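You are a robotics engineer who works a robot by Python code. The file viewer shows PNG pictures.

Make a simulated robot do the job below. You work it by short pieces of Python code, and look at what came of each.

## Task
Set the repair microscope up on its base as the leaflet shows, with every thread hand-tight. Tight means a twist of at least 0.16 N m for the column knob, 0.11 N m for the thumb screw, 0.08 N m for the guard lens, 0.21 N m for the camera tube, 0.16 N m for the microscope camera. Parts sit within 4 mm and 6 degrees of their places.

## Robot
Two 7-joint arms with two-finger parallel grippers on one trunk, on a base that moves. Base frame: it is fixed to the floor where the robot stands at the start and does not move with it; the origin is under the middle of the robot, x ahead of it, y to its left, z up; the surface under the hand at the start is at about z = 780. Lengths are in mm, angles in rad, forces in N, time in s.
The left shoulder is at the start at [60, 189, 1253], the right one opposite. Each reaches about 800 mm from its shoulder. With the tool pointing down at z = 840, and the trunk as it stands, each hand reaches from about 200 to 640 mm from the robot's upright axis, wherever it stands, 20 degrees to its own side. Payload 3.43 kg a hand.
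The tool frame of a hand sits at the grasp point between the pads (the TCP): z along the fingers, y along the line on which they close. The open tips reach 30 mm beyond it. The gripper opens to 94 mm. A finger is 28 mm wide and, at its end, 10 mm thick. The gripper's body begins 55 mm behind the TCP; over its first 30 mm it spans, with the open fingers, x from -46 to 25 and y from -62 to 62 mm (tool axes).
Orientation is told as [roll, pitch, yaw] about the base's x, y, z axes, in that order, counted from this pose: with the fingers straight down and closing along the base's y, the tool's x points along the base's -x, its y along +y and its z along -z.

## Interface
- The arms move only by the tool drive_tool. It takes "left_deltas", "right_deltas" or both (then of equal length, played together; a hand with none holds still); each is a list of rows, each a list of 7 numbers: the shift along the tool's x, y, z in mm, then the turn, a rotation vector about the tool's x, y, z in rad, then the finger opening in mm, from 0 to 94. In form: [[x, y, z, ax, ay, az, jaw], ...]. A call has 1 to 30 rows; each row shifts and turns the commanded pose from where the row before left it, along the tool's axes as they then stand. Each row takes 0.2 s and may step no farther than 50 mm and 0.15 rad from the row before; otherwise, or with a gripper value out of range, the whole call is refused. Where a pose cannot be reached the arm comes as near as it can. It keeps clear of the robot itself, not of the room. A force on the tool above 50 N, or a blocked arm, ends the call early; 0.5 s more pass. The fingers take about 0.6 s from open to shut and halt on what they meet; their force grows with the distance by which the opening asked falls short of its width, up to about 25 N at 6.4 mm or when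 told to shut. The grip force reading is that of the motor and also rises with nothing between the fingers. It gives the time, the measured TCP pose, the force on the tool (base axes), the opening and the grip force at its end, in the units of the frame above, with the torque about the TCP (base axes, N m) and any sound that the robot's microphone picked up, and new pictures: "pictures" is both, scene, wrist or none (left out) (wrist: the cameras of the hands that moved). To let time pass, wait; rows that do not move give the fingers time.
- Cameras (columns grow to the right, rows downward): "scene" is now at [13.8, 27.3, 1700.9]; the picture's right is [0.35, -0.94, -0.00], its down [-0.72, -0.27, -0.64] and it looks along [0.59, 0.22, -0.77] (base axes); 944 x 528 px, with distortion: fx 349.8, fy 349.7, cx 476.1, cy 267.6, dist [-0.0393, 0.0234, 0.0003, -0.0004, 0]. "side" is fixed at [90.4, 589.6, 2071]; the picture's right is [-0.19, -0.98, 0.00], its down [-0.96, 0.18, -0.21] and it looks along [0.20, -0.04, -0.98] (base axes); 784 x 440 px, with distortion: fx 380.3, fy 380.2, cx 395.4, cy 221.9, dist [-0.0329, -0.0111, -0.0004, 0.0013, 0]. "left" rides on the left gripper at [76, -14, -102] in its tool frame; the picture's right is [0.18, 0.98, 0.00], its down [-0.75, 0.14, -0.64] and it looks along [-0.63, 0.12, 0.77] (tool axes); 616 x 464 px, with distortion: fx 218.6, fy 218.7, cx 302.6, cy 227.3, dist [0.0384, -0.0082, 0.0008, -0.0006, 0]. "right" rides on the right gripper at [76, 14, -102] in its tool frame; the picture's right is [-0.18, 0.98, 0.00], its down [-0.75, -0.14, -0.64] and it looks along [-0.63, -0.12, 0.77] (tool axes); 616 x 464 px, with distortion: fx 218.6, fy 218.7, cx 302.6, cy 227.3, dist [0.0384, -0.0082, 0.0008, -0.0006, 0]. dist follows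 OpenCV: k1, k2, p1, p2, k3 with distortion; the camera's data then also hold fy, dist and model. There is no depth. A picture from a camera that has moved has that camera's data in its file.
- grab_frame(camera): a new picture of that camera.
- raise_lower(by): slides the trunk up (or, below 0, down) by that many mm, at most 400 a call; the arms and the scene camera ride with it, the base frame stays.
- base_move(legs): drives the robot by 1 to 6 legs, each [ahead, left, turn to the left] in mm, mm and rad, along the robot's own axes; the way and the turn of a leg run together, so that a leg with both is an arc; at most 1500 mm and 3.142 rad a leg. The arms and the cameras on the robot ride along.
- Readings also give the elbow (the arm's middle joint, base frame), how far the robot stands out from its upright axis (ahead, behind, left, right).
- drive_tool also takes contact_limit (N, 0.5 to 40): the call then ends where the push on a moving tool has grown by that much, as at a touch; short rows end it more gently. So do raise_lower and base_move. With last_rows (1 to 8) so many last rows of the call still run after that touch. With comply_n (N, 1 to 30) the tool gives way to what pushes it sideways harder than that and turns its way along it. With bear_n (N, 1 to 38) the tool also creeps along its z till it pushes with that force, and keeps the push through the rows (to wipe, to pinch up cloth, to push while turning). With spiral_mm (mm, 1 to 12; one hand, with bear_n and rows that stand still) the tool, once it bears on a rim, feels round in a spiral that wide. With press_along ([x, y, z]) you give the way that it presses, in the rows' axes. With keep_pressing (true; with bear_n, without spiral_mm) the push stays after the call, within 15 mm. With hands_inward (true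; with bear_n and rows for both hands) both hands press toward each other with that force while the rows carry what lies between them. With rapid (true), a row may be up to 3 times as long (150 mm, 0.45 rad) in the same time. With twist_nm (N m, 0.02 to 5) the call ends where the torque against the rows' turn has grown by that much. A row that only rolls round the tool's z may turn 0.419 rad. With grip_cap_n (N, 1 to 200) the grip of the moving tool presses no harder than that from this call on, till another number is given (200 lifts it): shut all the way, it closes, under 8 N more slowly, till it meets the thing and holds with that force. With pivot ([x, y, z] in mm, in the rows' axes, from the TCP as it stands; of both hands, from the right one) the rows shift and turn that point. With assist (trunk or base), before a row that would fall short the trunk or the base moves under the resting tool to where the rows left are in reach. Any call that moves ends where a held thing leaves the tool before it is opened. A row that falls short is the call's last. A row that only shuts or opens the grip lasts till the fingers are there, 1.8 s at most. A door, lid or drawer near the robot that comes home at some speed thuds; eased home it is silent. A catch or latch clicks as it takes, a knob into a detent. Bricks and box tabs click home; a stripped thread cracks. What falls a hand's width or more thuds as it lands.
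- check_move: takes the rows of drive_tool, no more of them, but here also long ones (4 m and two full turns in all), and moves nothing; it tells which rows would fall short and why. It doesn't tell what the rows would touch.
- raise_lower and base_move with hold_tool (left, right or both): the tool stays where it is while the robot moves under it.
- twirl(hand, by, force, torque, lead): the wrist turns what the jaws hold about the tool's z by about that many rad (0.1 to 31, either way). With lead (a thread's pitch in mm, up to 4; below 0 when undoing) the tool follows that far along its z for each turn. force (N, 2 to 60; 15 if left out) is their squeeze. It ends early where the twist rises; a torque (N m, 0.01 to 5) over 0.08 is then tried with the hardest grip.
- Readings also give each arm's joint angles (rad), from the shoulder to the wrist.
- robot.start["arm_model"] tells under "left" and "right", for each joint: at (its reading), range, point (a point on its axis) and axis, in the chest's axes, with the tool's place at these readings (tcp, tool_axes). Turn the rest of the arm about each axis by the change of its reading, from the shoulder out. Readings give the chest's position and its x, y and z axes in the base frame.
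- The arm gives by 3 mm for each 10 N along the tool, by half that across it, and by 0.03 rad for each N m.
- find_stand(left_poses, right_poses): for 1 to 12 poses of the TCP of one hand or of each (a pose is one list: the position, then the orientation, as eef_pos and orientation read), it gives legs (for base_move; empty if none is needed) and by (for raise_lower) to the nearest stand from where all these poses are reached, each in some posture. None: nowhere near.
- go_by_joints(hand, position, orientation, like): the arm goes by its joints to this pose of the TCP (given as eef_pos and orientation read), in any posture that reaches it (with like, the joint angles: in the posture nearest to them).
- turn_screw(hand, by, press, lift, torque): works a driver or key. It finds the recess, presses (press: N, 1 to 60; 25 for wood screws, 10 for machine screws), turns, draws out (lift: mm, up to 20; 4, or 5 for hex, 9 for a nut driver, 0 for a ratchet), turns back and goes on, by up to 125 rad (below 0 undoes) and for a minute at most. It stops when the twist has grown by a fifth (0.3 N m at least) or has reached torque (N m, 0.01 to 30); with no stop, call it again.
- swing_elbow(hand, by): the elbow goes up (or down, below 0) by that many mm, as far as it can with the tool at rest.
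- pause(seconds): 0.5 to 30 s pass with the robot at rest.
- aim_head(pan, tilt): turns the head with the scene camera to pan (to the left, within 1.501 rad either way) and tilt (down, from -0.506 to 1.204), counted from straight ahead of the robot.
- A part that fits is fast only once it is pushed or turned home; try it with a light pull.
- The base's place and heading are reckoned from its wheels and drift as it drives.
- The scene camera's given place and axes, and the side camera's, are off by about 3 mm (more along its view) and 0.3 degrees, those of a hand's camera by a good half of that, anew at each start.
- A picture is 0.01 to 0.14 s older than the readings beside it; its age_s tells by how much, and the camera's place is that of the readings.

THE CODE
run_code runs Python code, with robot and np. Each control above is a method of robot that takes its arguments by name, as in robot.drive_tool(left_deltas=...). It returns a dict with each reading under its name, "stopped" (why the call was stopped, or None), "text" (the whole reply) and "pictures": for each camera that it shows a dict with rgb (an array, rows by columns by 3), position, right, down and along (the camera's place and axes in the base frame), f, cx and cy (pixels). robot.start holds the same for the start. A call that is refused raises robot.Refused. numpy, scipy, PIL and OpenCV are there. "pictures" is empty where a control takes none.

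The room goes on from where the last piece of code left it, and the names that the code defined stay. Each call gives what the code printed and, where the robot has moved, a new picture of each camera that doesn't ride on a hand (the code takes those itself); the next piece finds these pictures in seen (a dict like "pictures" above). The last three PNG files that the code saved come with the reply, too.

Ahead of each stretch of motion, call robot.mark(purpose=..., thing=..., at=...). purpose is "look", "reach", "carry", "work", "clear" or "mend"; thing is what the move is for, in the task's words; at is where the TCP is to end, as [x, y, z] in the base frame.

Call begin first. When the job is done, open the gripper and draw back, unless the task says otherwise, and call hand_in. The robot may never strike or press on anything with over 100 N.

Request:
begin()

```text
The code runs in /workdir/runs/start0.
t: 0.0
left_eef_pos: [415.7, 152.2, 1143.1]
left_orientation: [0.0, 0.0, 0.0]
left_contact_force: [-0.7, -0.7, -0.2]
left_ft_torque: [0.0, 0.01, 0.01]
left_width: 93.8
left_gripper_force: 0.0
left_joint angles: [-0.103, 0.234, 0.307, 1.859, 0.0, 0.74, 0.103]
left_elbow: [205.9, 174.0, 1526.2]
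right_eef_pos: [332.9, -109.3, 1065.7]
right_orientation: [0.001, 0.002, 0.0]
right_contact_force: [-0.6, 0.2, 0.2]
right_ft_torque: [-0.04, 0.0, -0.01]
right_width: 94.0
right_gripper_force: 0.1
right_joint angles: [-0.286, 0.215, 0.435, 2.142, 0.0, 0.351, 0.286]
right_elbow: [211.2, -146.3, 1516.8]
trunk travel left (down, up): [-825.0, 165.0]
robot x, y, heading: [3.8, -1.0, -0.003]
stands out: [462.0, 230.0, 261.0, 270.0]
chest position: [1.7, 0.5, 1253.8]
chest axes: [[1.0, 0.0, -0.0013], [0.0, 1.0, -0.0001], [0.0013, 0.0001, 1.0]]
head pan, tilt: [0.361, 0.881]
at 0 s; pictures: scene, side
```

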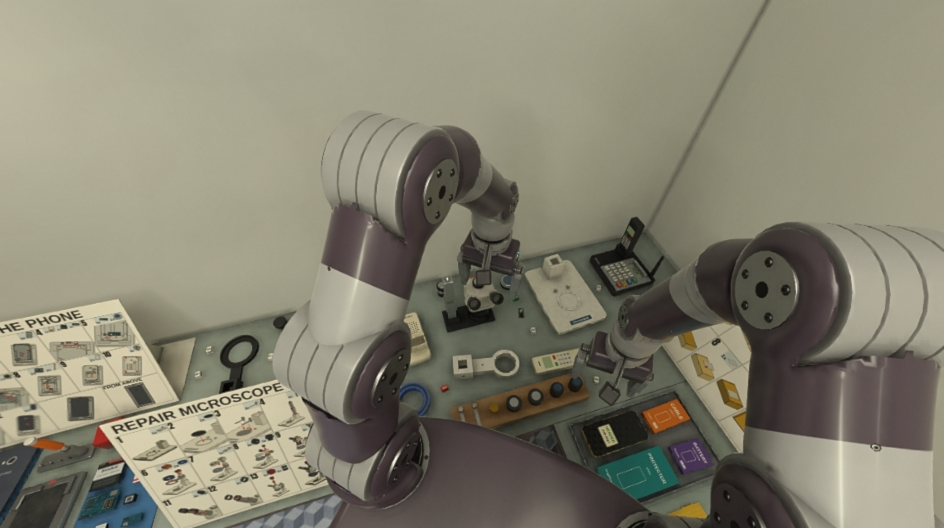

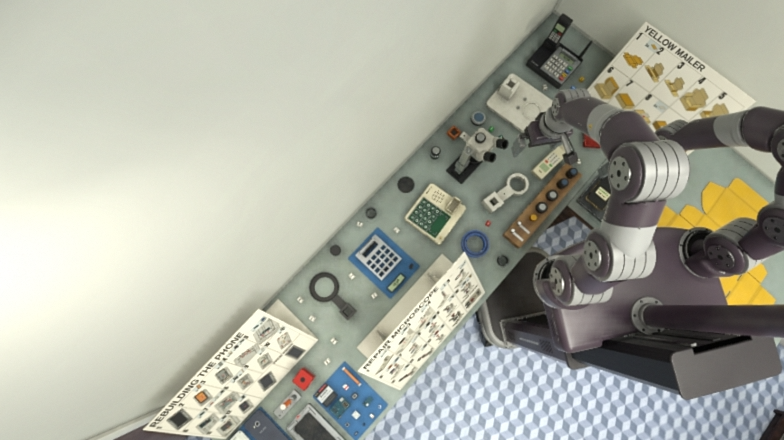

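```python
from PIL import Image
import cv2, os
print(robot.start.keys())
for k,v in robot.start.items():
    if k not in('pictures','text'): print(k,v)
P=robot.start['pictures']
for k,v in P.items():
    print(k,{a:(b if a!='rgb' else b.shape) for a,b in v.items()})
def save(a,name,scale=1,box=None):
    im=Image.fromarray(a)
    if box: im=im.crop(box)
    if scale!=1: im=im.resize((int(im.width*scale),int(im.height*scale)),Image.LANCZOS)
    im.save(name)
L=robot.grab_frame(camera='left'); R=robot.grab_frame(camera='right')
print(L.keys())
save(L['pictures']['left']['rgb'],'l.png',2)
save(R['pictures']['right']['rgb'],'r.png',2)
save(P['scene']['rgb'],'s.png',5,(90,360,350,528))
```

```text
dict_keys(['stopped', 'text', 't', 'left_eef_pos', 'left_orientation', 'left_contact_force', 'left_ft_torque', 'left_width', 'left_gripper_force', 'left_joint angles', 'left_elbow', 'right_eef_pos', 'right_orientation', 'right_contact_force', 'right_ft_torque', 'right_width', 'right_gripper_force', 'right_joint angles', 'right_elbow', 'trunk travel left (down, up)', 'robot x, y, heading', 'stands out', 'chest position', 'chest axes', 'head pan, tilt', 'pictures', 'arm_model'])
stopped None
t 0.0
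left_eef_pos [415.7, 152.2, 1143.1]
left_orientation [0.0, 0.0, 0.0]
left_contact_force [-0.7, -0.7, -0.2]
left_ft_torque [0.0, 0.01, 0.01]
left_width 93.8
left_gripper_force 0.0
left_joint angles [-0.103, 0.234, 0.307, 1.859, 0.0, 0.74, 0.103]
left_elbow [205.9, 174.0, 1526.2]
right_eef_pos [332.9, -109.3, 1065.7]
right_orientation [0.001, 0.002, 0.0]
right_contact_force [-0.6, 0.2, 0.2]
right_ft_torque [-0.04, 0.0, -0.01]
right_width 94.0
right_gripper_force 0.1
right_joint angles [-0.286, 0.215, 0.435, 2.142, 0.0, 0.351, 0.286]
right_elbow [211.2, -146.3, 1516.8]
trunk travel left (down, up) [-825.0, 165.0]
robot x, y, heading [3.8, -1.0, -0.003]
stands out [462.0, 230.0, 261.0, 270.0]
chest position [1.7, 0.5, 1253.8]
chest axes [[1.0, 0.0, -0.0013], [0.0, 1.0, -0.0001], [0.0013, 0.0001, 1.0]]
head pan, tilt [0.361, 0.881]
arm_model {'left': {'at': [-0.10245, 0.23422, 0.30788, 1.8593, -0.00017, 0.74002, 0.10263], 'range': [[-2.25147, 2.25147], [-0.31416, 2.70526], [-0.45379, 1.65806], [0.03491, 2.56563], [-2.86234, 2.86234], [-2.00713, 0.95993], [-3.00197, 3.00197]], 'point': [[58.5, 188.7, -99.5], [58.4, 188.6, 0.5], [94.8, 184.9, 155.0], [205.7, 173.4, 273.2], [289.3, 164.8, 232.8], [412.9, 152.2, 97.2], [413.0, 152.2, 27.2]], 'axis': [[-0.0013, -0.0001, 1.0], [0.1023, 0.9948, 0.0003], [0.1023, 0.9948, 0.0003], [0.1023, 0.9948, 0.0003], [-0.6719, 0.0689, 0.7374], [0.1024, 0.9947, 0.0004], [-0.0016, -0.0002, 1.0]], 'slides': [False, False, False, False, False, False, False], 'tcp': [413.2, 152.2, -107.8], 'tool_axes': [[-1.0, 0.0, -0.0016], [0.0, 1.0, 0.0002], [0.0016, 0.0002, -1.0]]}, 'right': {'at': [-0.28606, 0.21433, 0.43441, 2.14187, -0.00035, 0.35064, 0.28623], 'range': [[-2.25147, 2.25147], [-0.31416, 2.70526], [-0.45379, 1.65806], [0.03491, 2.56563], [-2.86234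, 2.86234], [-2.00713, 0.95993], [-3.00197, 3.00197]], 'point': [[58.5, -189.0, -99.5], [58.4, -189.0, 0.5], [90.6, -179.5, 155.6], [209.0, -144.7, 261.3], [268.9, -127.1, 192.1], [329.7, -109.2, 19.4], [329.9, -109.2, -50.6]], 'axis': [[0.0013, 0.0001, -1.0], [-0.2821, 0.9594, -0.0002], [-0.2821, 0.9594, -0.0002], [-0.2821, 0.9594, -0.0002], [0.331, 0.0971, -0.9386], [-0.2824, 0.9593, -0.0003], [0.0015, 0.0001, -1.0]], 'slides': [False, False, False, False, False, False, False], 'tcp': [330.1, -109.2, -185.6], 'tool_axes': [[-1.0, 0.0, -0.0015], [0.0, 1.0, 0.0001], [0.0015, 0.0001, -1.0]]}}
scene {'position': array([  13.8,   27.3, 1700.9]), 'right': array([ 3.538e-01, -9.353e-01, -3.000e-04]), 'down': array([-0.7226, -0.2731, -0.6351]), 'along': array([ 0.5939,  0.2249, -0.7725]), 'f': 349.8, 'cx': 476.1, 'cy': 267.6, 'fy': 349.7, 'dist': array([-0.0393,  0.0234,  0.0003, -0.0004,  0.    ]), 'model': 'radial', 'age_s': 0.025, 'rgb': (528, 944, 3)}
right {'position': array([ 255.9,  -94.3, 1168.4]), 'right': array([ 1.845e-01,  9.828e-01, -8.000e-04]), 'down': array([ 0.755 , -0.1412,  0.6405]), 'along': array([ 0.6293, -0.1187, -0.768 ]), 'f': 218.6, 'cx': 302.6, 'cy': 227.3, 'fy': 218.7, 'dist': array([ 0.0384, -0.0082,  0.0008, -0.0006,  0.    ]), 'model': 'radial', 'age_s': 0.05, 'rgb': (464, 616, 3)}
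left {'position': array([ 340.6,  137. , 1246. ]), 'right': array([-1.834e-01,  9.830e-01, -1.000e-04]), 'down': array([0.7541, 0.1407, 0.6415]), 'along': array([ 0.6307,  0.1177, -0.7671]), 'f': 218.6, 'cx': 302.6, 'cy': 227.3, 'fy': 218.7, 'dist': array([ 0.0384, -0.0082,  0.0008, -0.0006,  0.    ]), 'model': 'radial', 'age_s': 0.026, 'rgb': (464, 616, 3)}
side {'position': array([  90.4,  589.6, 2071. ]), 'right': array([-0.186 , -0.9826,  0.    ]), 'down': array([-0.9613,  0.1819, -0.2071]), 'along': array([ 0.2034, -0.0385, -0.9783]), 'f': 380.3, 'cx': 395.4, 'cy': 221.9, 'fy': 380.2, 'dist': array([-0.0329, -0.0111, -0.0004,  0.0013,  0.    ]), 'model': 'radial', 'age_s': 0.041, 'rgb': (440, 784, 3)}
dict_keys(['stopped', 'text', 'taken', 'pictures'])
at 0 s; pictures: l.png, r.png, s.png
```

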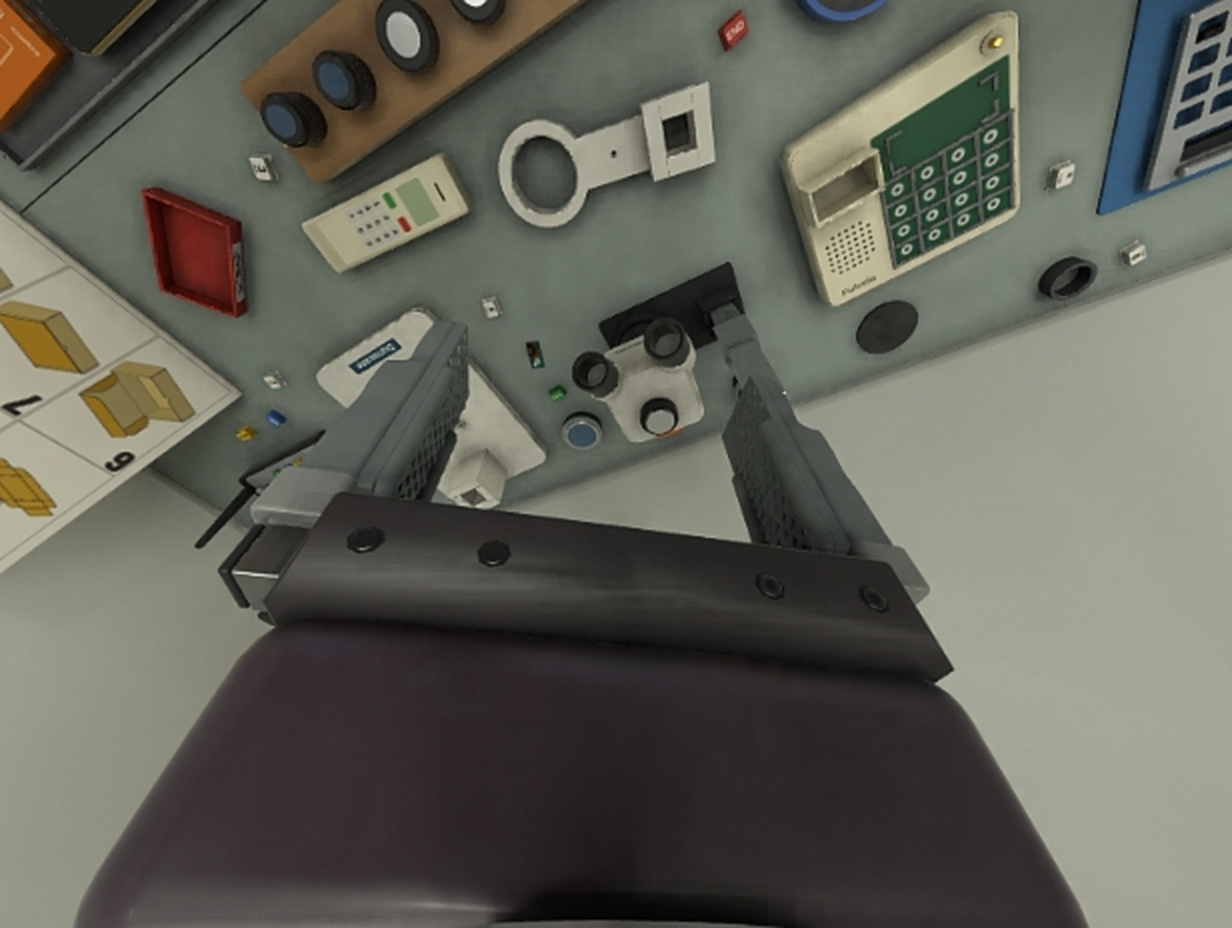

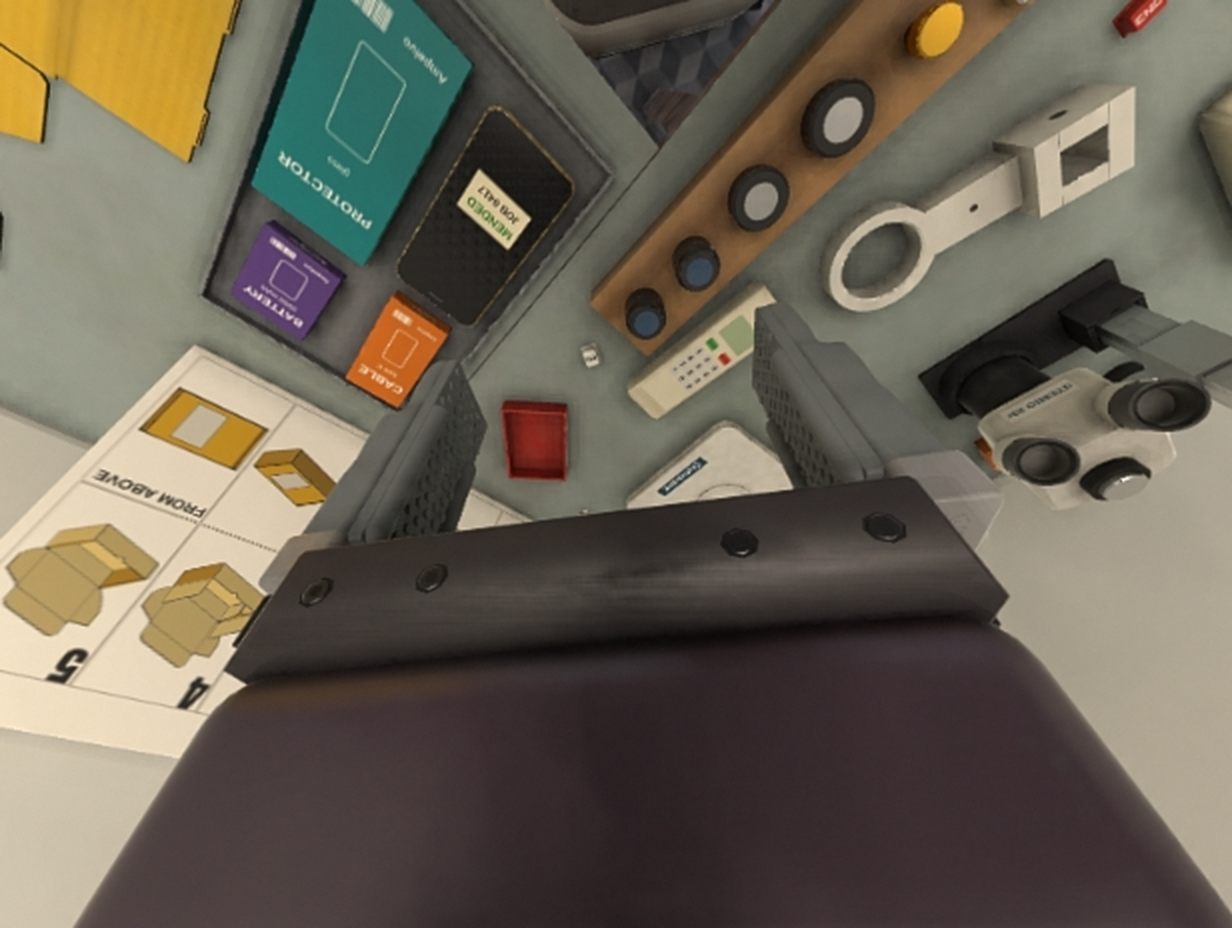

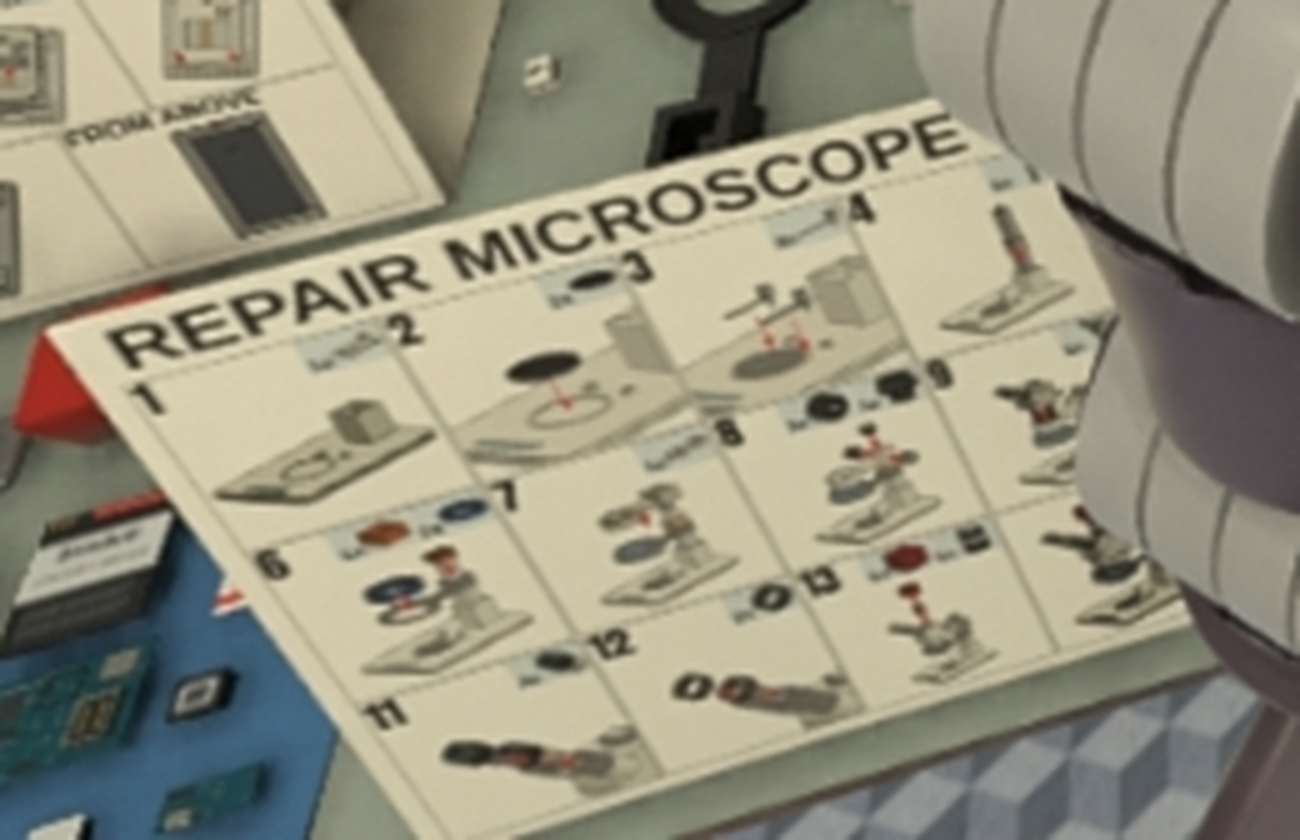

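```python
def avg(cam,n=6):
    ps=[robot.grab_frame(camera=cam)['pictures'][cam] for i in range(n)]
    p=dict(ps[-1]); p['rgb']=np.clip(np.mean([q['rgb'].astype(float) for q in ps],0)+.5,0,255).astype(np.uint8)
    return p
S0=avg('side'); C0=avg('scene'); L0=avg('left'); R0=avg('right')
save(S0['rgb'],'a.png',5,(390,40,640,290))
save(S0['rgb'],'b.png',5,(280,170,530,400))
save(C0['rgb'],'c.png',5,(390,220,680,440))
```

```text
at 0 s; pictures: a.png, b.png, c.png
```

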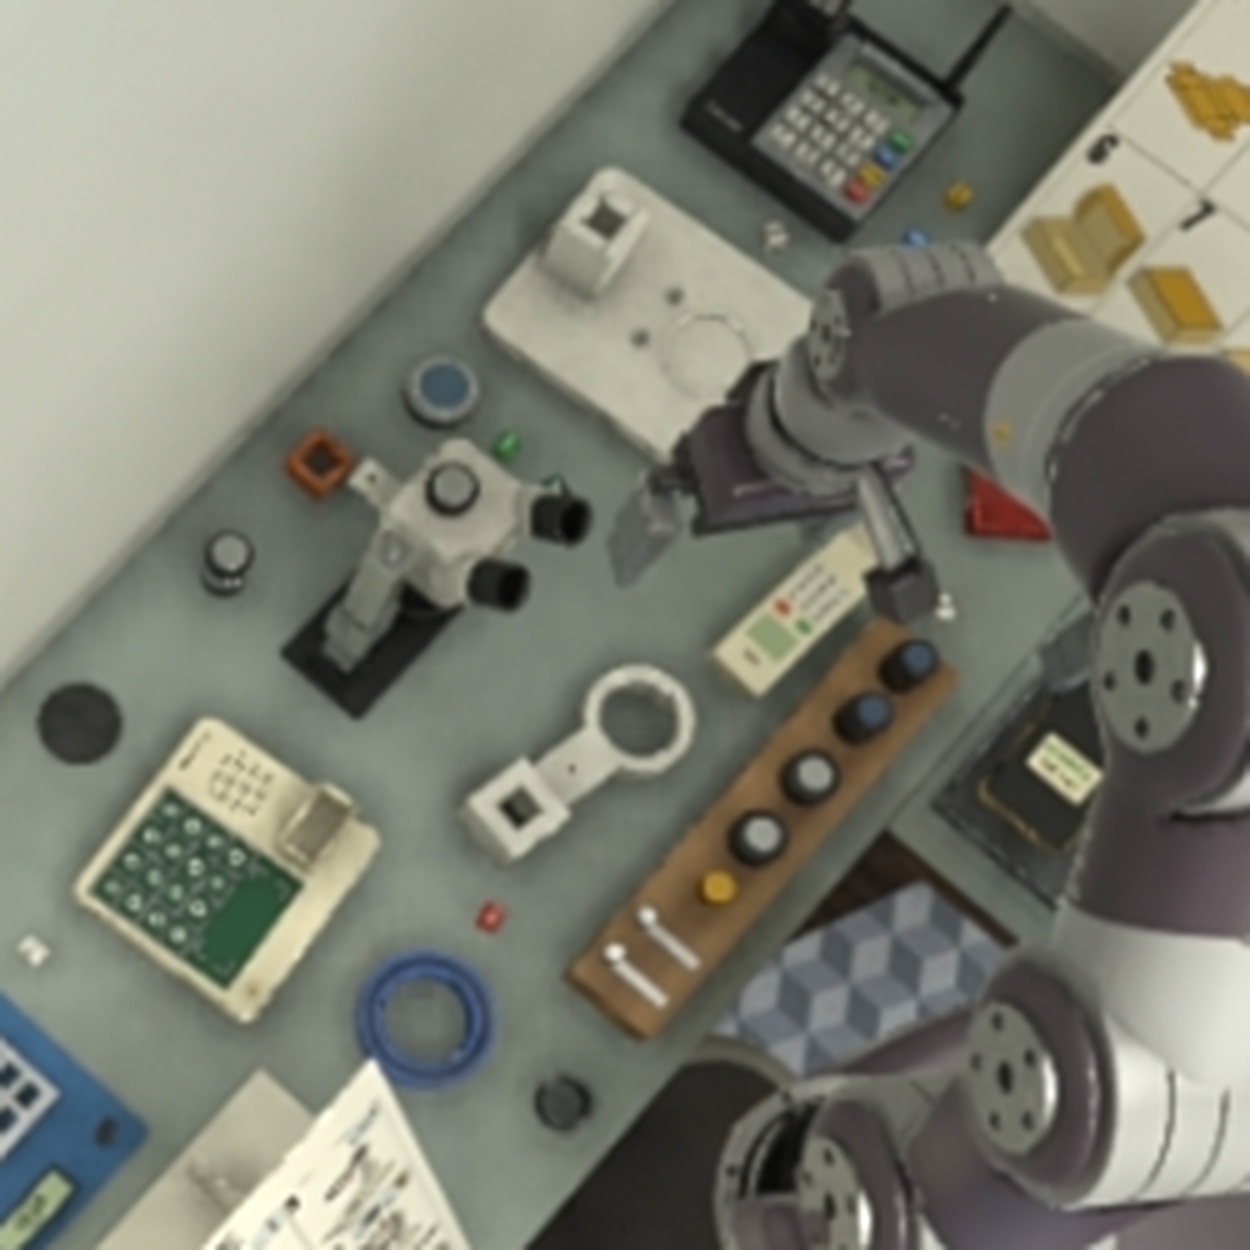

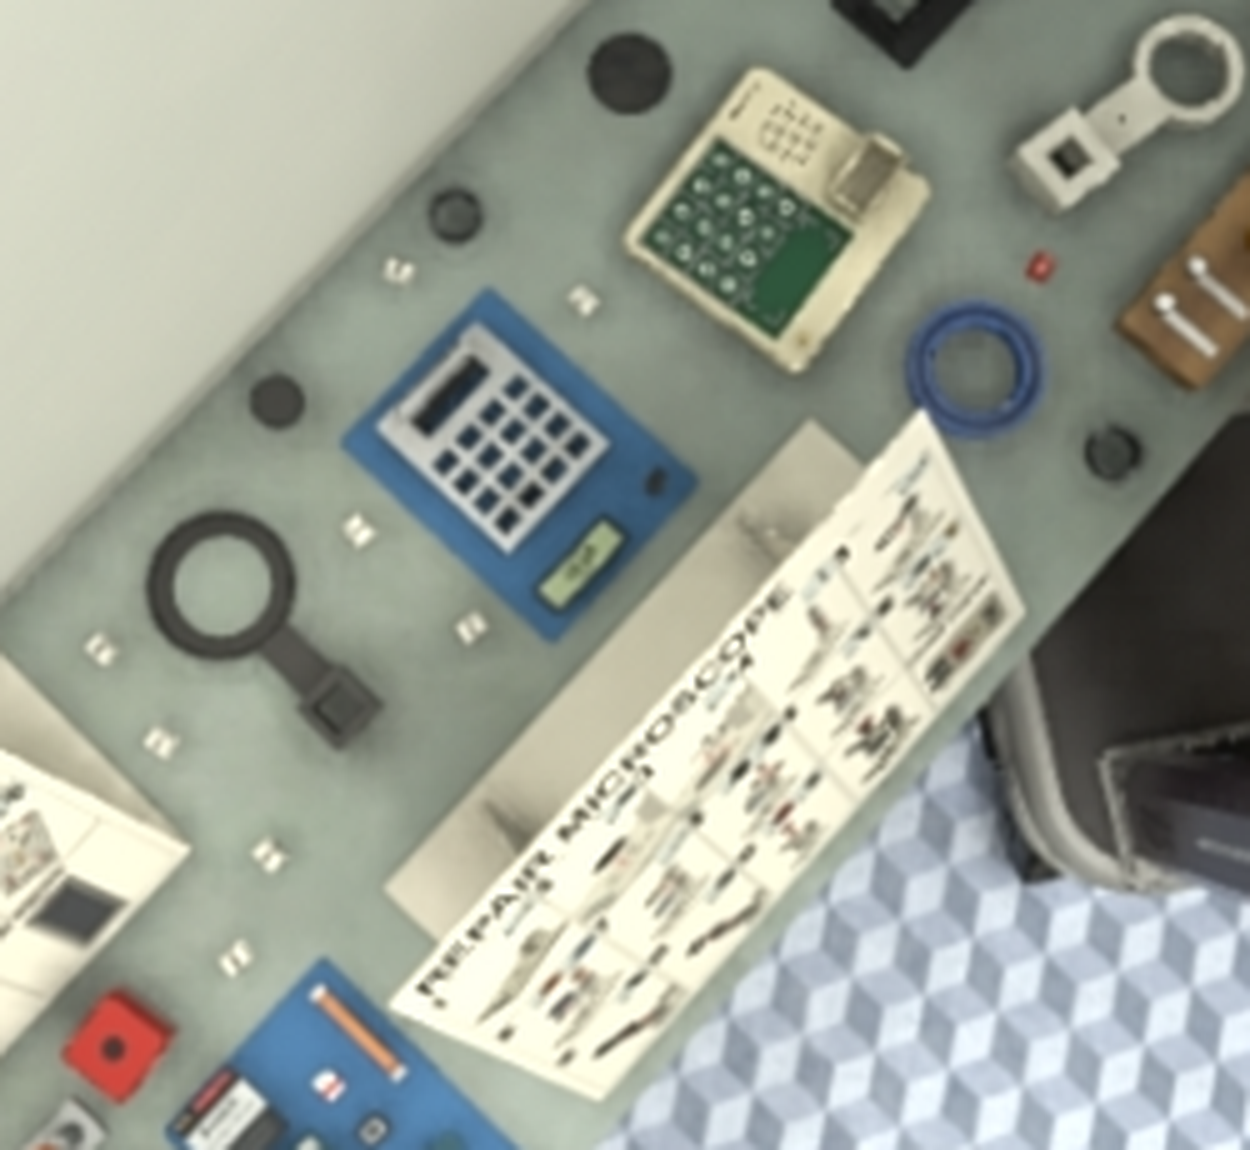

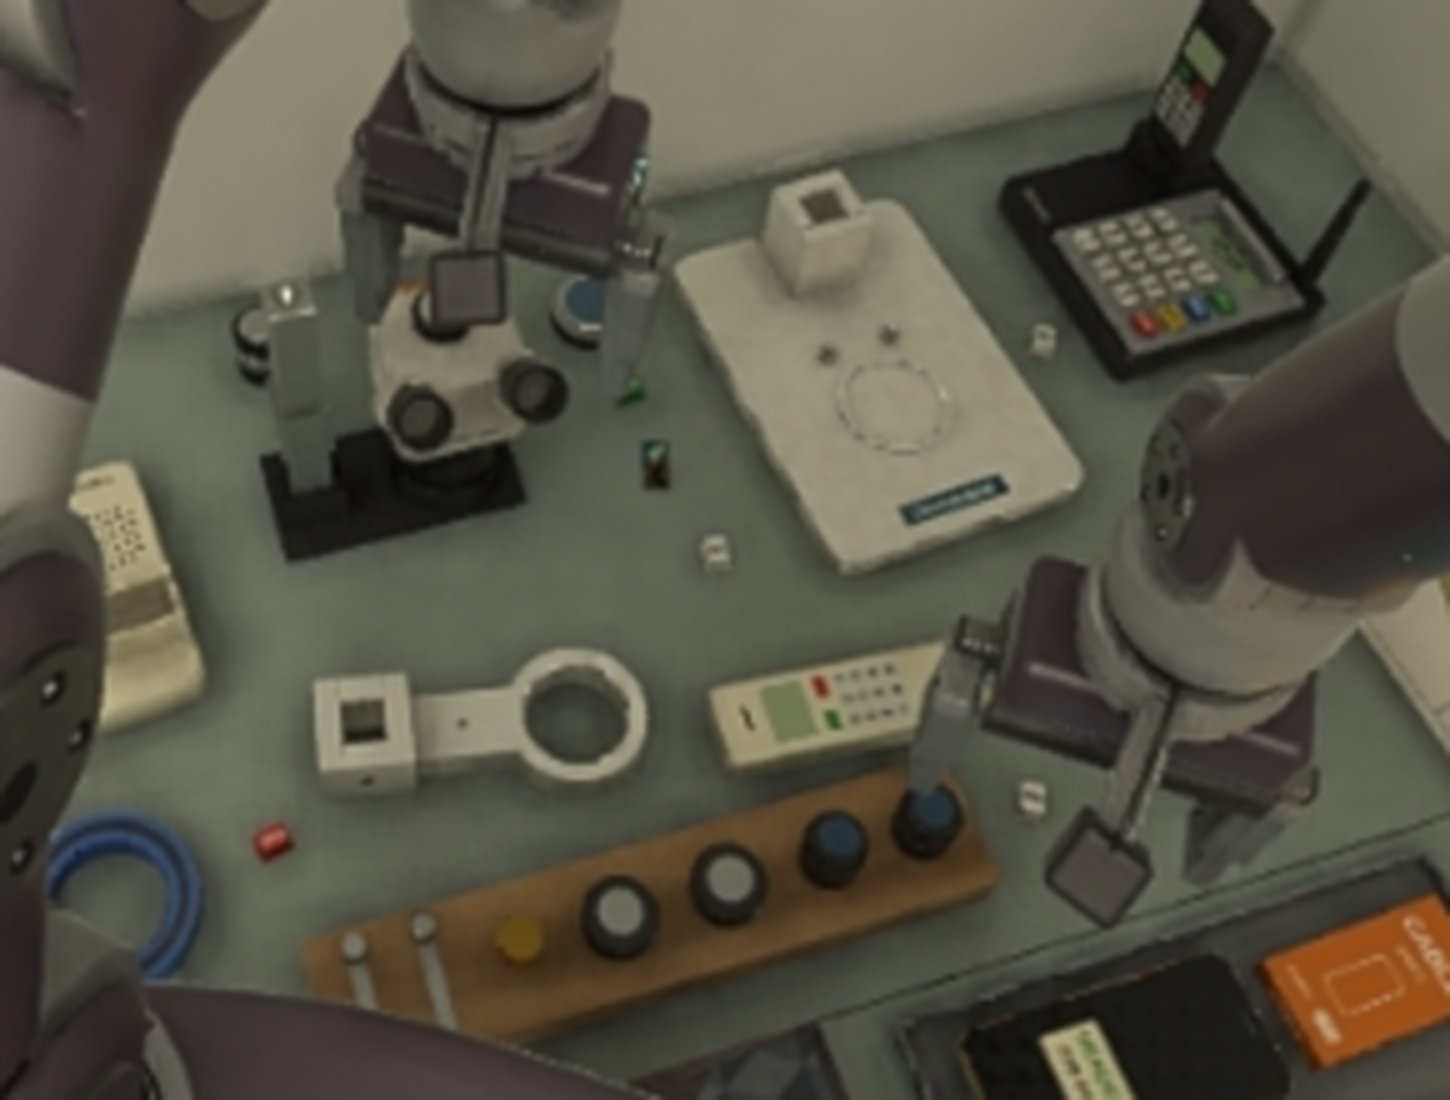

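```python
from scipy.spatial.transform import Rotation as Rot
from PIL import ImageDraw
np.set_printoptions(precision=3,suppress=True,linewidth=160)
def Kof(p): return np.array([[p['f'],0,p['cx']],[0,p.get('fy',p['f']),p['cy']],[0,0,1.]])
def Rof(p):
    M=np.array([p['right'],p['down'],p['along']],float)
    u,s,vt=np.linalg.svd(M); return u@vt
def ray(p,u,v):
    n=cv2.undistortPointsIter(np.array([[[u,v]]],float),Kof(p),np.array(p['dist'],float),None,None,(3,50,1e-9))[0,0]
    d=Rof(p).T@np.array([n[0],n[1],1.]); return np.array(p['position'],float),d/np.linalg.norm(d)
def onz(p,u,v,z):
    o,d=ray(p,u,v); return o+d*(z-o[2])/d[2]
def onplane(p,u,v,p0,n):
    o,d=ray(p,u,v); return o+d*np.dot(np.array(p0)-o,n)/np.dot(d,n)
def proj(p,X):
    X=np.asarray(X,float); c=(X-np.array(p['position']))@Rof(p).T
    z=np.maximum(c[...,2],1e-3)
    x=c[...,0]/z; y=c[...,1]/z; k1,k2,p1,p2,k3=p['dist']; r2=x*x+y*y
    r2c=np.minimum(r2,4.0)
    f=1+k1*r2c+k2*r2c**2+k3*r2c**3
    xd=x*f+2*p1*x*y+p2*(r2+2*x*x); yd=y*f+p1*(r2+2*y*y)+2*p2*x*y
    return np.stack([p['f']*xd+p['cx'],p.get('fy',p['f'])*yd+p['cy']],-1)
def tri(*obs):
    A=np.zeros((3,3));b=np.zeros(3);rs=[]
    for p,u,v in obs:
        o,d=ray(p,u,v); M=np.eye(3)-np.outer(d,d); A+=M;b+=M@o; rs.append((o,M))
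    X=np.linalg.solve(A,b); return X,[round(float(np.linalg.norm(M@(X-o))),2) for o,M in rs]
def rect(p,o,ex,ey,w,h,s=1.):
    # image with top-left o, ex to right, ey down, w x h mm, s px/mm
    xs=(np.arange(int(w*s))+.5)/s; ys=(np.arange(int(h*s))+.5)/s
    X=np.array(o)[None,None]+xs[None,:,None]*np.array(ex)[None,None]+ys[:,None,None]*np.array(ey)[None,None]
    uv=proj(p,X).astype(np.float32)
    return cv2.remap(p['rgb'],uv[...,0],uv[...,1],cv2.INTER_CUBIC)
def topmap(p,x0,x1,y0,y1,z=780,s=1.,step=100,name=None):
    im=Image.fromarray(rect(p,[x1,y1,z],[0,-1,0],[-1,0,0],y1-y0,x1-x0,s)); d=ImageDraw.Draw(im,'RGBA')
    for x in np.arange(np.ceil(x0/step)*step,x1,step):
        d.line([(0,(x1-x)*s),(im.width,(x1-x)*s)],fill=(255,0,0,70)); d.text((2,(x1-x)*s),'x%d'%x,fill=(255,0,0))
    for y in np.arange(np.ceil(y0/step)*step,y1,step):
        d.line([((y1-y)*s,0),((y1-y)*s,im.height)],fill=(255,0,0,70)); d.text(((y1-y)*s+2,2),'y%d'%y,fill=(255,0,0))
    if name: im.save(name)
    return im
topmap(S0,-400,1000,-500,1300,s=0.85,name='a.png')
# leaflet corners
def sb(x,y): return (280+x/5-.5,170+y/5-.5)
def sc(x,y): return (90+x/5-.5,360+y/5-.5)
print(tri((S0,*sb(388,1008)),(C0,*sc(45,327))))
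for q in [(600,1100),(1025,610)]: print(onz(S0,*sb(*q),785))
print(onz(S0,*sb(922,408),1000))
```

```text
(array([ -60.501,  718.208, 1046.534]), [1.17, 1.17])
[-180.484  627.896  785.   ]
[ 69.309 291.248 785.   ]
[ 193.835  372.43  1000.   ]
at 0 s; pictures: a.png
```

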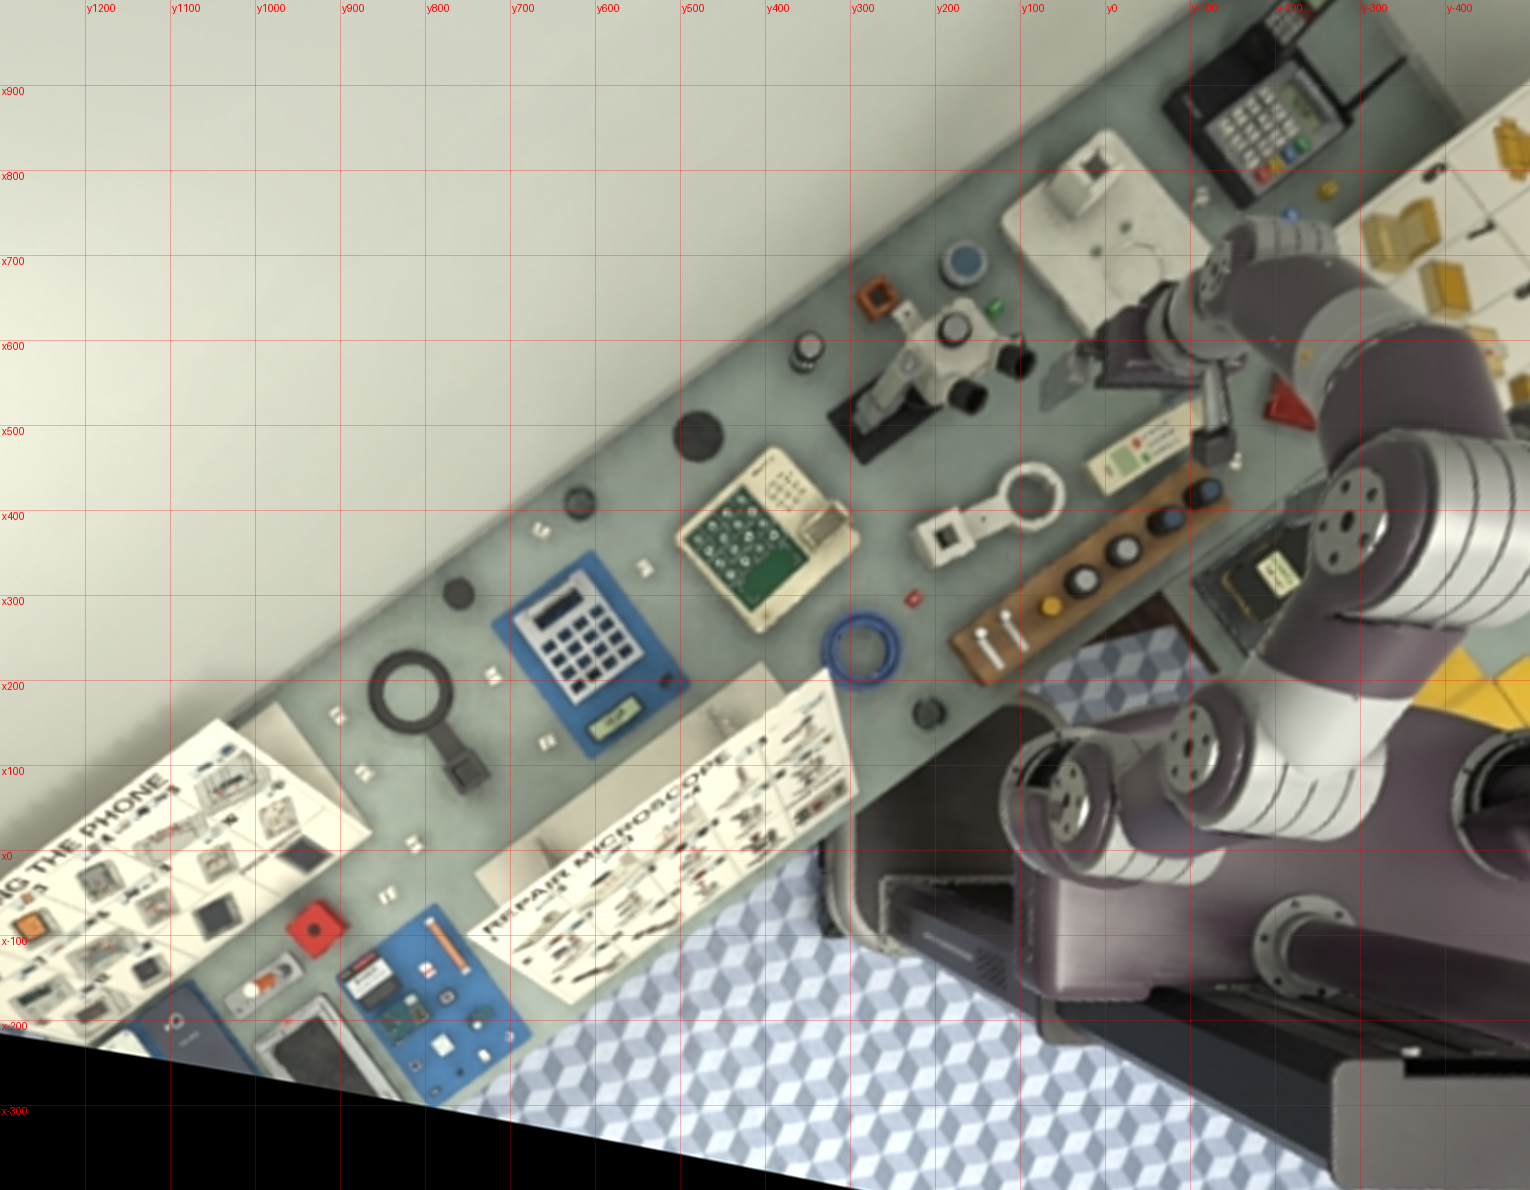

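```python
from scipy.spatial.transform import Slerp
from scipy.optimize import least_squares
R00=np.diag([-1.,1,-1])
ST=dict(robot.start)
def upd(r):
    global ST
    for k,v in r.items():
        if k!='pictures': ST[k]=v
    return r
def o2R(o): return Rot.from_euler('xyz',o).as_matrix()@R00
def R2o(R): return Rot.from_matrix(R@R00).as_euler('xyz')
def pos(h): return np.array(ST[h+'_eef_pos'],float)
def ori(h): return o2R(ST[h+'_orientation'])
def Rz(a): return Rot.from_rotvec([0,0,a]).as_matrix()
def Ry(a): return Rot.from_rotvec([0,a,0]).as_matrix()
def Rx(a): return Rot.from_rotvec([a,0,0]).as_matrix()
def Rt(yaw,tilt=0,roll=0):
    # tilt>0: fingers point forward (along yaw heading); roll about tool z
    return Rz(yaw)@Ry(-tilt)@R00@Rz(roll)
def unit(v): v=np.asarray(v,float); return v/np.linalg.norm(v)
CAM={'left':np.array([76,-14,-102.]),'right':np.array([76,14,-102.])}
def deltas(p,R,poses):
    rows=[]
    for q,Q,j in poses:
        rows.append([*map(float,R.T@(q-p)),*map(float,Rot.from_matrix(R.T@Q).as_rotvec()),float(j)]); p,R=q,Q
    return rows
def chk(h,wps):
    rows=deltas(pos(h),ori(h),[(np.array(w[0],float),w[1],w[2] if len(w)>2 else 90) for w in wps])
    r=robot.check_move(**{h+'_deltas':rows}); return r['text']
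AM=robot.start['arm_model']
def fk(h,q,full=False):
    m=AM[h]; R=np.eye(3); t=np.zeros(3); pts=[]
    for i in range(7):
        a=np.array(m['axis'][i]); c=np.array(m['point'][i]); pts.append(R@c+t)
        Ri=Rot.from_rotvec(unit(a)*(q[i]-m['at'][i])).as_matrix()
        t=R@(c-Ri@c)+t; R=R@Ri
    p=R@np.array(m['tcp'])+t; Q=R@np.array(m['tool_axes']).T
    return (p,Q,pts) if full else (p,Q)
def ik(h,p,R,stand=None,q0=None,tries=1):
    # stand=(x,y,heading,chest z)
    if stand is None: stand=(*ST['robot x, y, heading'],ST['chest position'][2])
    B=Rz(stand[2]); pc=B.T@(np.array(p)-np.array([stand[0],stand[1],stand[3]])); Rc=B.T@R
    rg=np.array(AM[h]['range']); best=None
    q0=np.array(ST[h+'_joint angles'] if q0 is None else q0,float)
    for k in range(tries):
        qs=np.clip(q0,rg[:,0]+.03,rg[:,1]-.03) if k==0 else np.random.uniform(rg[:,0]+.05,rg[:,1]-.05)
        def f(q):
            a,A=fk(h,q); return np.r_[a-pc,200*Rot.from_matrix(A.T@Rc).as_rotvec(),0.05*(q-qs)]
        s=least_squares(f,qs,bounds=(rg[:,0]+.02,rg[:,1]-.02)); e=np.linalg.norm(s.fun[:6])
        if best is None or e<best[1]-.1: best=(s.x,e)
        if e<.5: break
    return best
LBL=np.array([-180.5,627.9,785]);LBR=np.array([69.3,291.2,785]);LTL=np.array([-60.5,718.2,1046.5])
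lr=unit(LBR-LBL); lu=unit((LTL-LBL)-lr*np.dot(LTL-LBL,lr)); ln=np.cross(lr,lu); LC=LBL+lr*210+lu*150
print(lr,lu,ln,LC)
TH=np.arctan2(lr[0],-lr[1]); print(TH)
for tilt in (0.3,0.5,0.7):
  for up in (150,60):
    R=Rt(TH,tilt); cam=LC+ln*185+lu*up+lr*15; p=cam-R@CAM['left']
    tip=p+R[:,2]*30
    print(tilt,up,p,'tipdist',np.dot(tip-LC,ln),ik('left',p,R,tries=5))
    print('  ',chk('left',[([250,330,1200],Rt(TH,0)),(p+[0,0,100],R),(p,R)]))
```

```text
[ 0.596 -0.803  0.   ] [0.4   0.297 0.867] [-0.696 -0.517  0.498] [  4.618 503.756 915.076]
0.6383012701516535
0.3 150 [  18.885  513.096 1062.298] tipdist 36.59522506395245 (array([ 1.883,  0.525,  0.037,  2.291, -2.147, -0.339,  0.946]), np.float64(0.00017901984044268017))
   every row is in reach
0.3 60 [-17.111 486.391 984.253] tipdist 36.59522506395232 (array([ 2.029,  0.714,  0.162,  2.23 , -1.503, -0.294,  0.12 ]), np.float64(0.00012597066469807662))
   every row is in reach
0.5 150 [  29.204  520.752 1084.206] tipdist 32.74043528681473 (array([ 1.963,  0.447,  0.124,  2.27 , -1.877, -0.508,  0.629]), np.float64(0.000108513903062836))
   every row is in reach
0.5 60 [  -6.792  494.046 1006.161] tipdist 32.74043528681468 (array([ 2.114,  0.633,  0.262,  2.191, -1.572, -0.496,  0.113]), np.float64(8.586850283376318e-05))
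   every row is in reach
0.7 150 [  35.822  525.662 1108.23 ] tipdist 34.95575387195047 (array([ 2.048,  0.39 ,  0.205,  2.245, -1.767, -0.704,  0.469]), np.float64(7.854780328052203e-05))
   every row is in reach
0.7 60 [  -0.174  498.956 1030.184] tipdist 34.95575387195047 (array([ 2.202,  0.591,  0.328,  2.159, -1.636, -0.701,  0.098]), np.float64(7.155883073835271e-05))
   every row is in reach
at 0 s; pictures: scene, side
```

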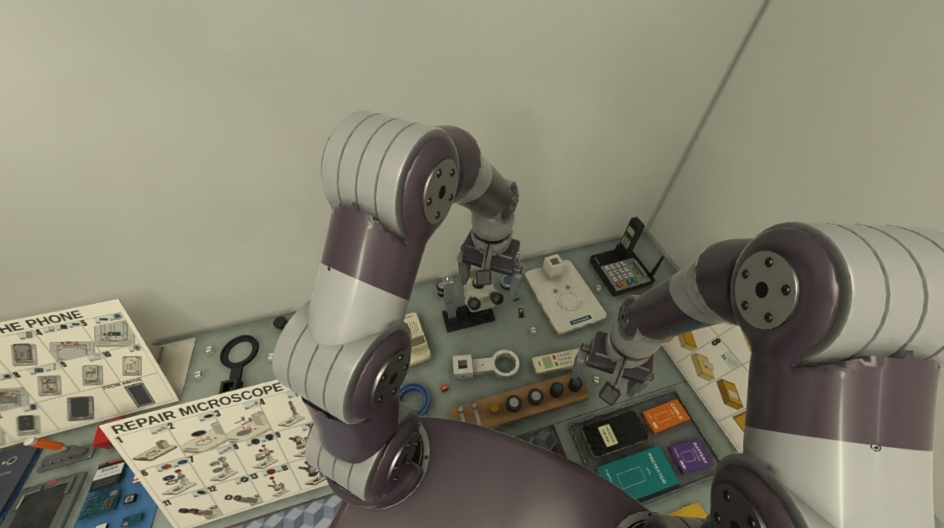

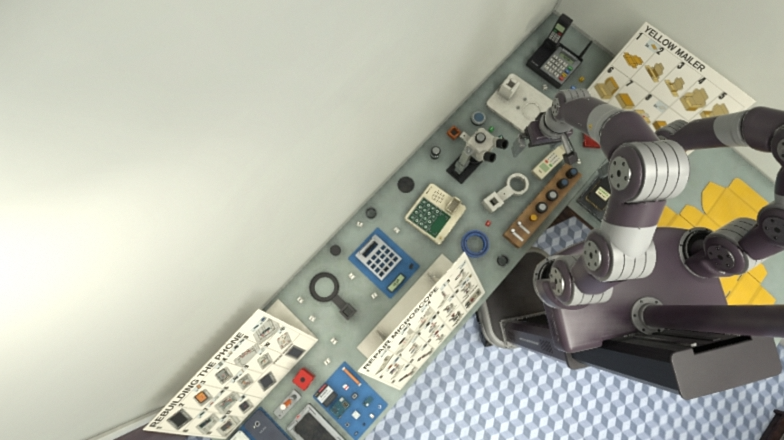

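```python
from scipy.interpolate import PchipInterpolator
JAW={'left':94.,'right':94.}
def plan(h,wps,vmax=44,wmax=0.135,rollmax=None,ease=True,start=None,nmin=1):
    p0,R0=(pos(h),ori(h)) if start is None else start
    ps=[p0];Rs=[R0];js=[JAW[h]]
    for w in wps:
        ps.append(np.array(w[0],float) if w[0] is not None else ps[-1]); Rs.append(w[1] if len(w)>1 and w[1] is not None else Rs[-1]); js.append(w[2] if len(w)>2 and w[2] is not None else js[-1])
    c=[0]
    for i in range(1,len(ps)):
        a=Rot.from_matrix(Rs[i-1].T@Rs[i]).magnitude()
        c.append(c[-1]+max(np.linalg.norm(ps[i]-ps[i-1])/vmax,a/wmax,1e-3))
    c=np.array(c); ps=np.array(ps)
    sl=Slerp(c,Rot.from_matrix(np.array(Rs)))
    ss=np.linspace(0,c[-1],600)
    if len(c)>2:
        lin=np.stack([np.interp(ss,c,ps[:,k]) for k in range(3)],1)
        # round the corners a little
        Pp=lin.copy()
        for i in range(1,len(c)-1):
            w=min(1.0,0.45*(c[i]-c[i-1]),0.45*(c[i+1]-c[i]))
            a=np.array([np.interp(c[i]-w,c,ps[:,k]) for k in range(3)]); b=np.array([np.interp(c[i]+w,c,ps[:,k]) for k in range(3)])
            m=(ss>c[i]-w)&(ss<c[i]+w); t=((ss[m]-c[i]+w)/(2*w))[:,None]
            Pp[m]=(1-t)**2*a+2*t*(1-t)*ps[i]+t*t*b
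    else: Pp=np.stack([np.interp(ss,c,ps[:,k]) for k in range(3)],1)
    n=max(nmin,int(np.ceil(c[-1]+(1 if ease and c[-1]>1.2 else 0))))
    wts=np.ones(n)
    if ease and n>=3: wts[0]=wts[-1]=0.5
    s=np.cumsum(wts)/wts.sum()*c[-1]; s[-1]=c[-1]
    out=[(np.array([np.interp(t,ss,Pp[:,k]) for k in range(3)]),sl(min(t,c[-1])).as_matrix(),float(np.interp(t,c,js))) for t in s]
    return out
def brief(r,h):
    print(h,'t',r.get('t'),'pos',r[h+'_eef_pos'],'ori',r[h+'_orientation'],'F',r[h+'_contact_force'],'T',r[h+'_ft_torque'],'w',r[h+'_width'],'g',r[h+'_gripper_force'],'q',r[h+'_joint angles'],'STOP' if r['stopped'] else '',r['stopped'] or '')
    known=('t:','left_','right_','trunk travel','robot x','stands out','chest ','head pan')
    ex=[l for l in r['text'].split('\n') if l.strip() and not l.startswith(known)]
    if ex: print('   >>',' | '.join(ex))
def drive(h,rows,**kw):
    r=upd(robot.drive_tool(**{h+'_deltas':[[float(x) for x in w] for w in rows]},**kw)); JAW[h]=rows[-1][6]; brief(r,h); return r
def move(h,wps,vmax=44,wmax=0.135,check=True,ease=True,nmin=1,**kw):
    pl=plan(h,wps,vmax,wmax,ease=ease,nmin=nmin); rows=deltas(pos(h),ori(h),pl)
    if check and len(rows)<=30:
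        t=robot.check_move(**{h+'_deltas':rows})['text']
        if 'every row is in reach' not in t: print('CHECK:',t); raise RuntimeError('not in reach')
    for i in range(0,len(rows),30):
        r=drive(h,rows[i:i+30],**kw)
        if r['stopped']: break
    print('   err',pos(h)-pl[-1][0],Rot.from_matrix(ori(h)@pl[-1][1].T).as_rotvec())
    return r
def mark(purpose,thing,at): robot.mark(purpose=purpose,thing=thing,at=[float(x) for x in at])
Rv=Rt(TH,0.5)
def vpose(up,d=195,side=5): return LC+ln*d+lu*up+lr*side-Rv@CAM['left']
pA=vpose(105); print(pA)
mark('look','leaflet',pA)
r=move('left',[([230,390,1160],Rt(TH*0.6,0.1)),(pA+[20,-5,95],Rt(TH,0.4)),(pA,Rv)])
LA=avg('left')
save(LA['rgb'],'a.png',2)
Image.fromarray(rect(LA,LC-lr*215+lu*160,lr,-lu,430,200,3.5)).save('b.png')
```

```text
[  -1.716  510.263 1050.163]
left t 4.2 pos [0.5, 510.2, 1051.3] ori [0.001, -0.501, 0.636] F [-0.6, -0.1, 0.2] T [-0.02, 0.0, 0.02] w 93.8 g 0.0 q [2.059, 0.087, 0.915, 1.766, 1.079, 0.567, -2.407]  
   >> left joints allow a turn about the tool's z of: [0.873, -5.76]
   err [ 2.216 -0.063  1.137] [ 0.001 -0.    -0.002]
at 4 s; pictures: scene, side, a.png, b.png
```

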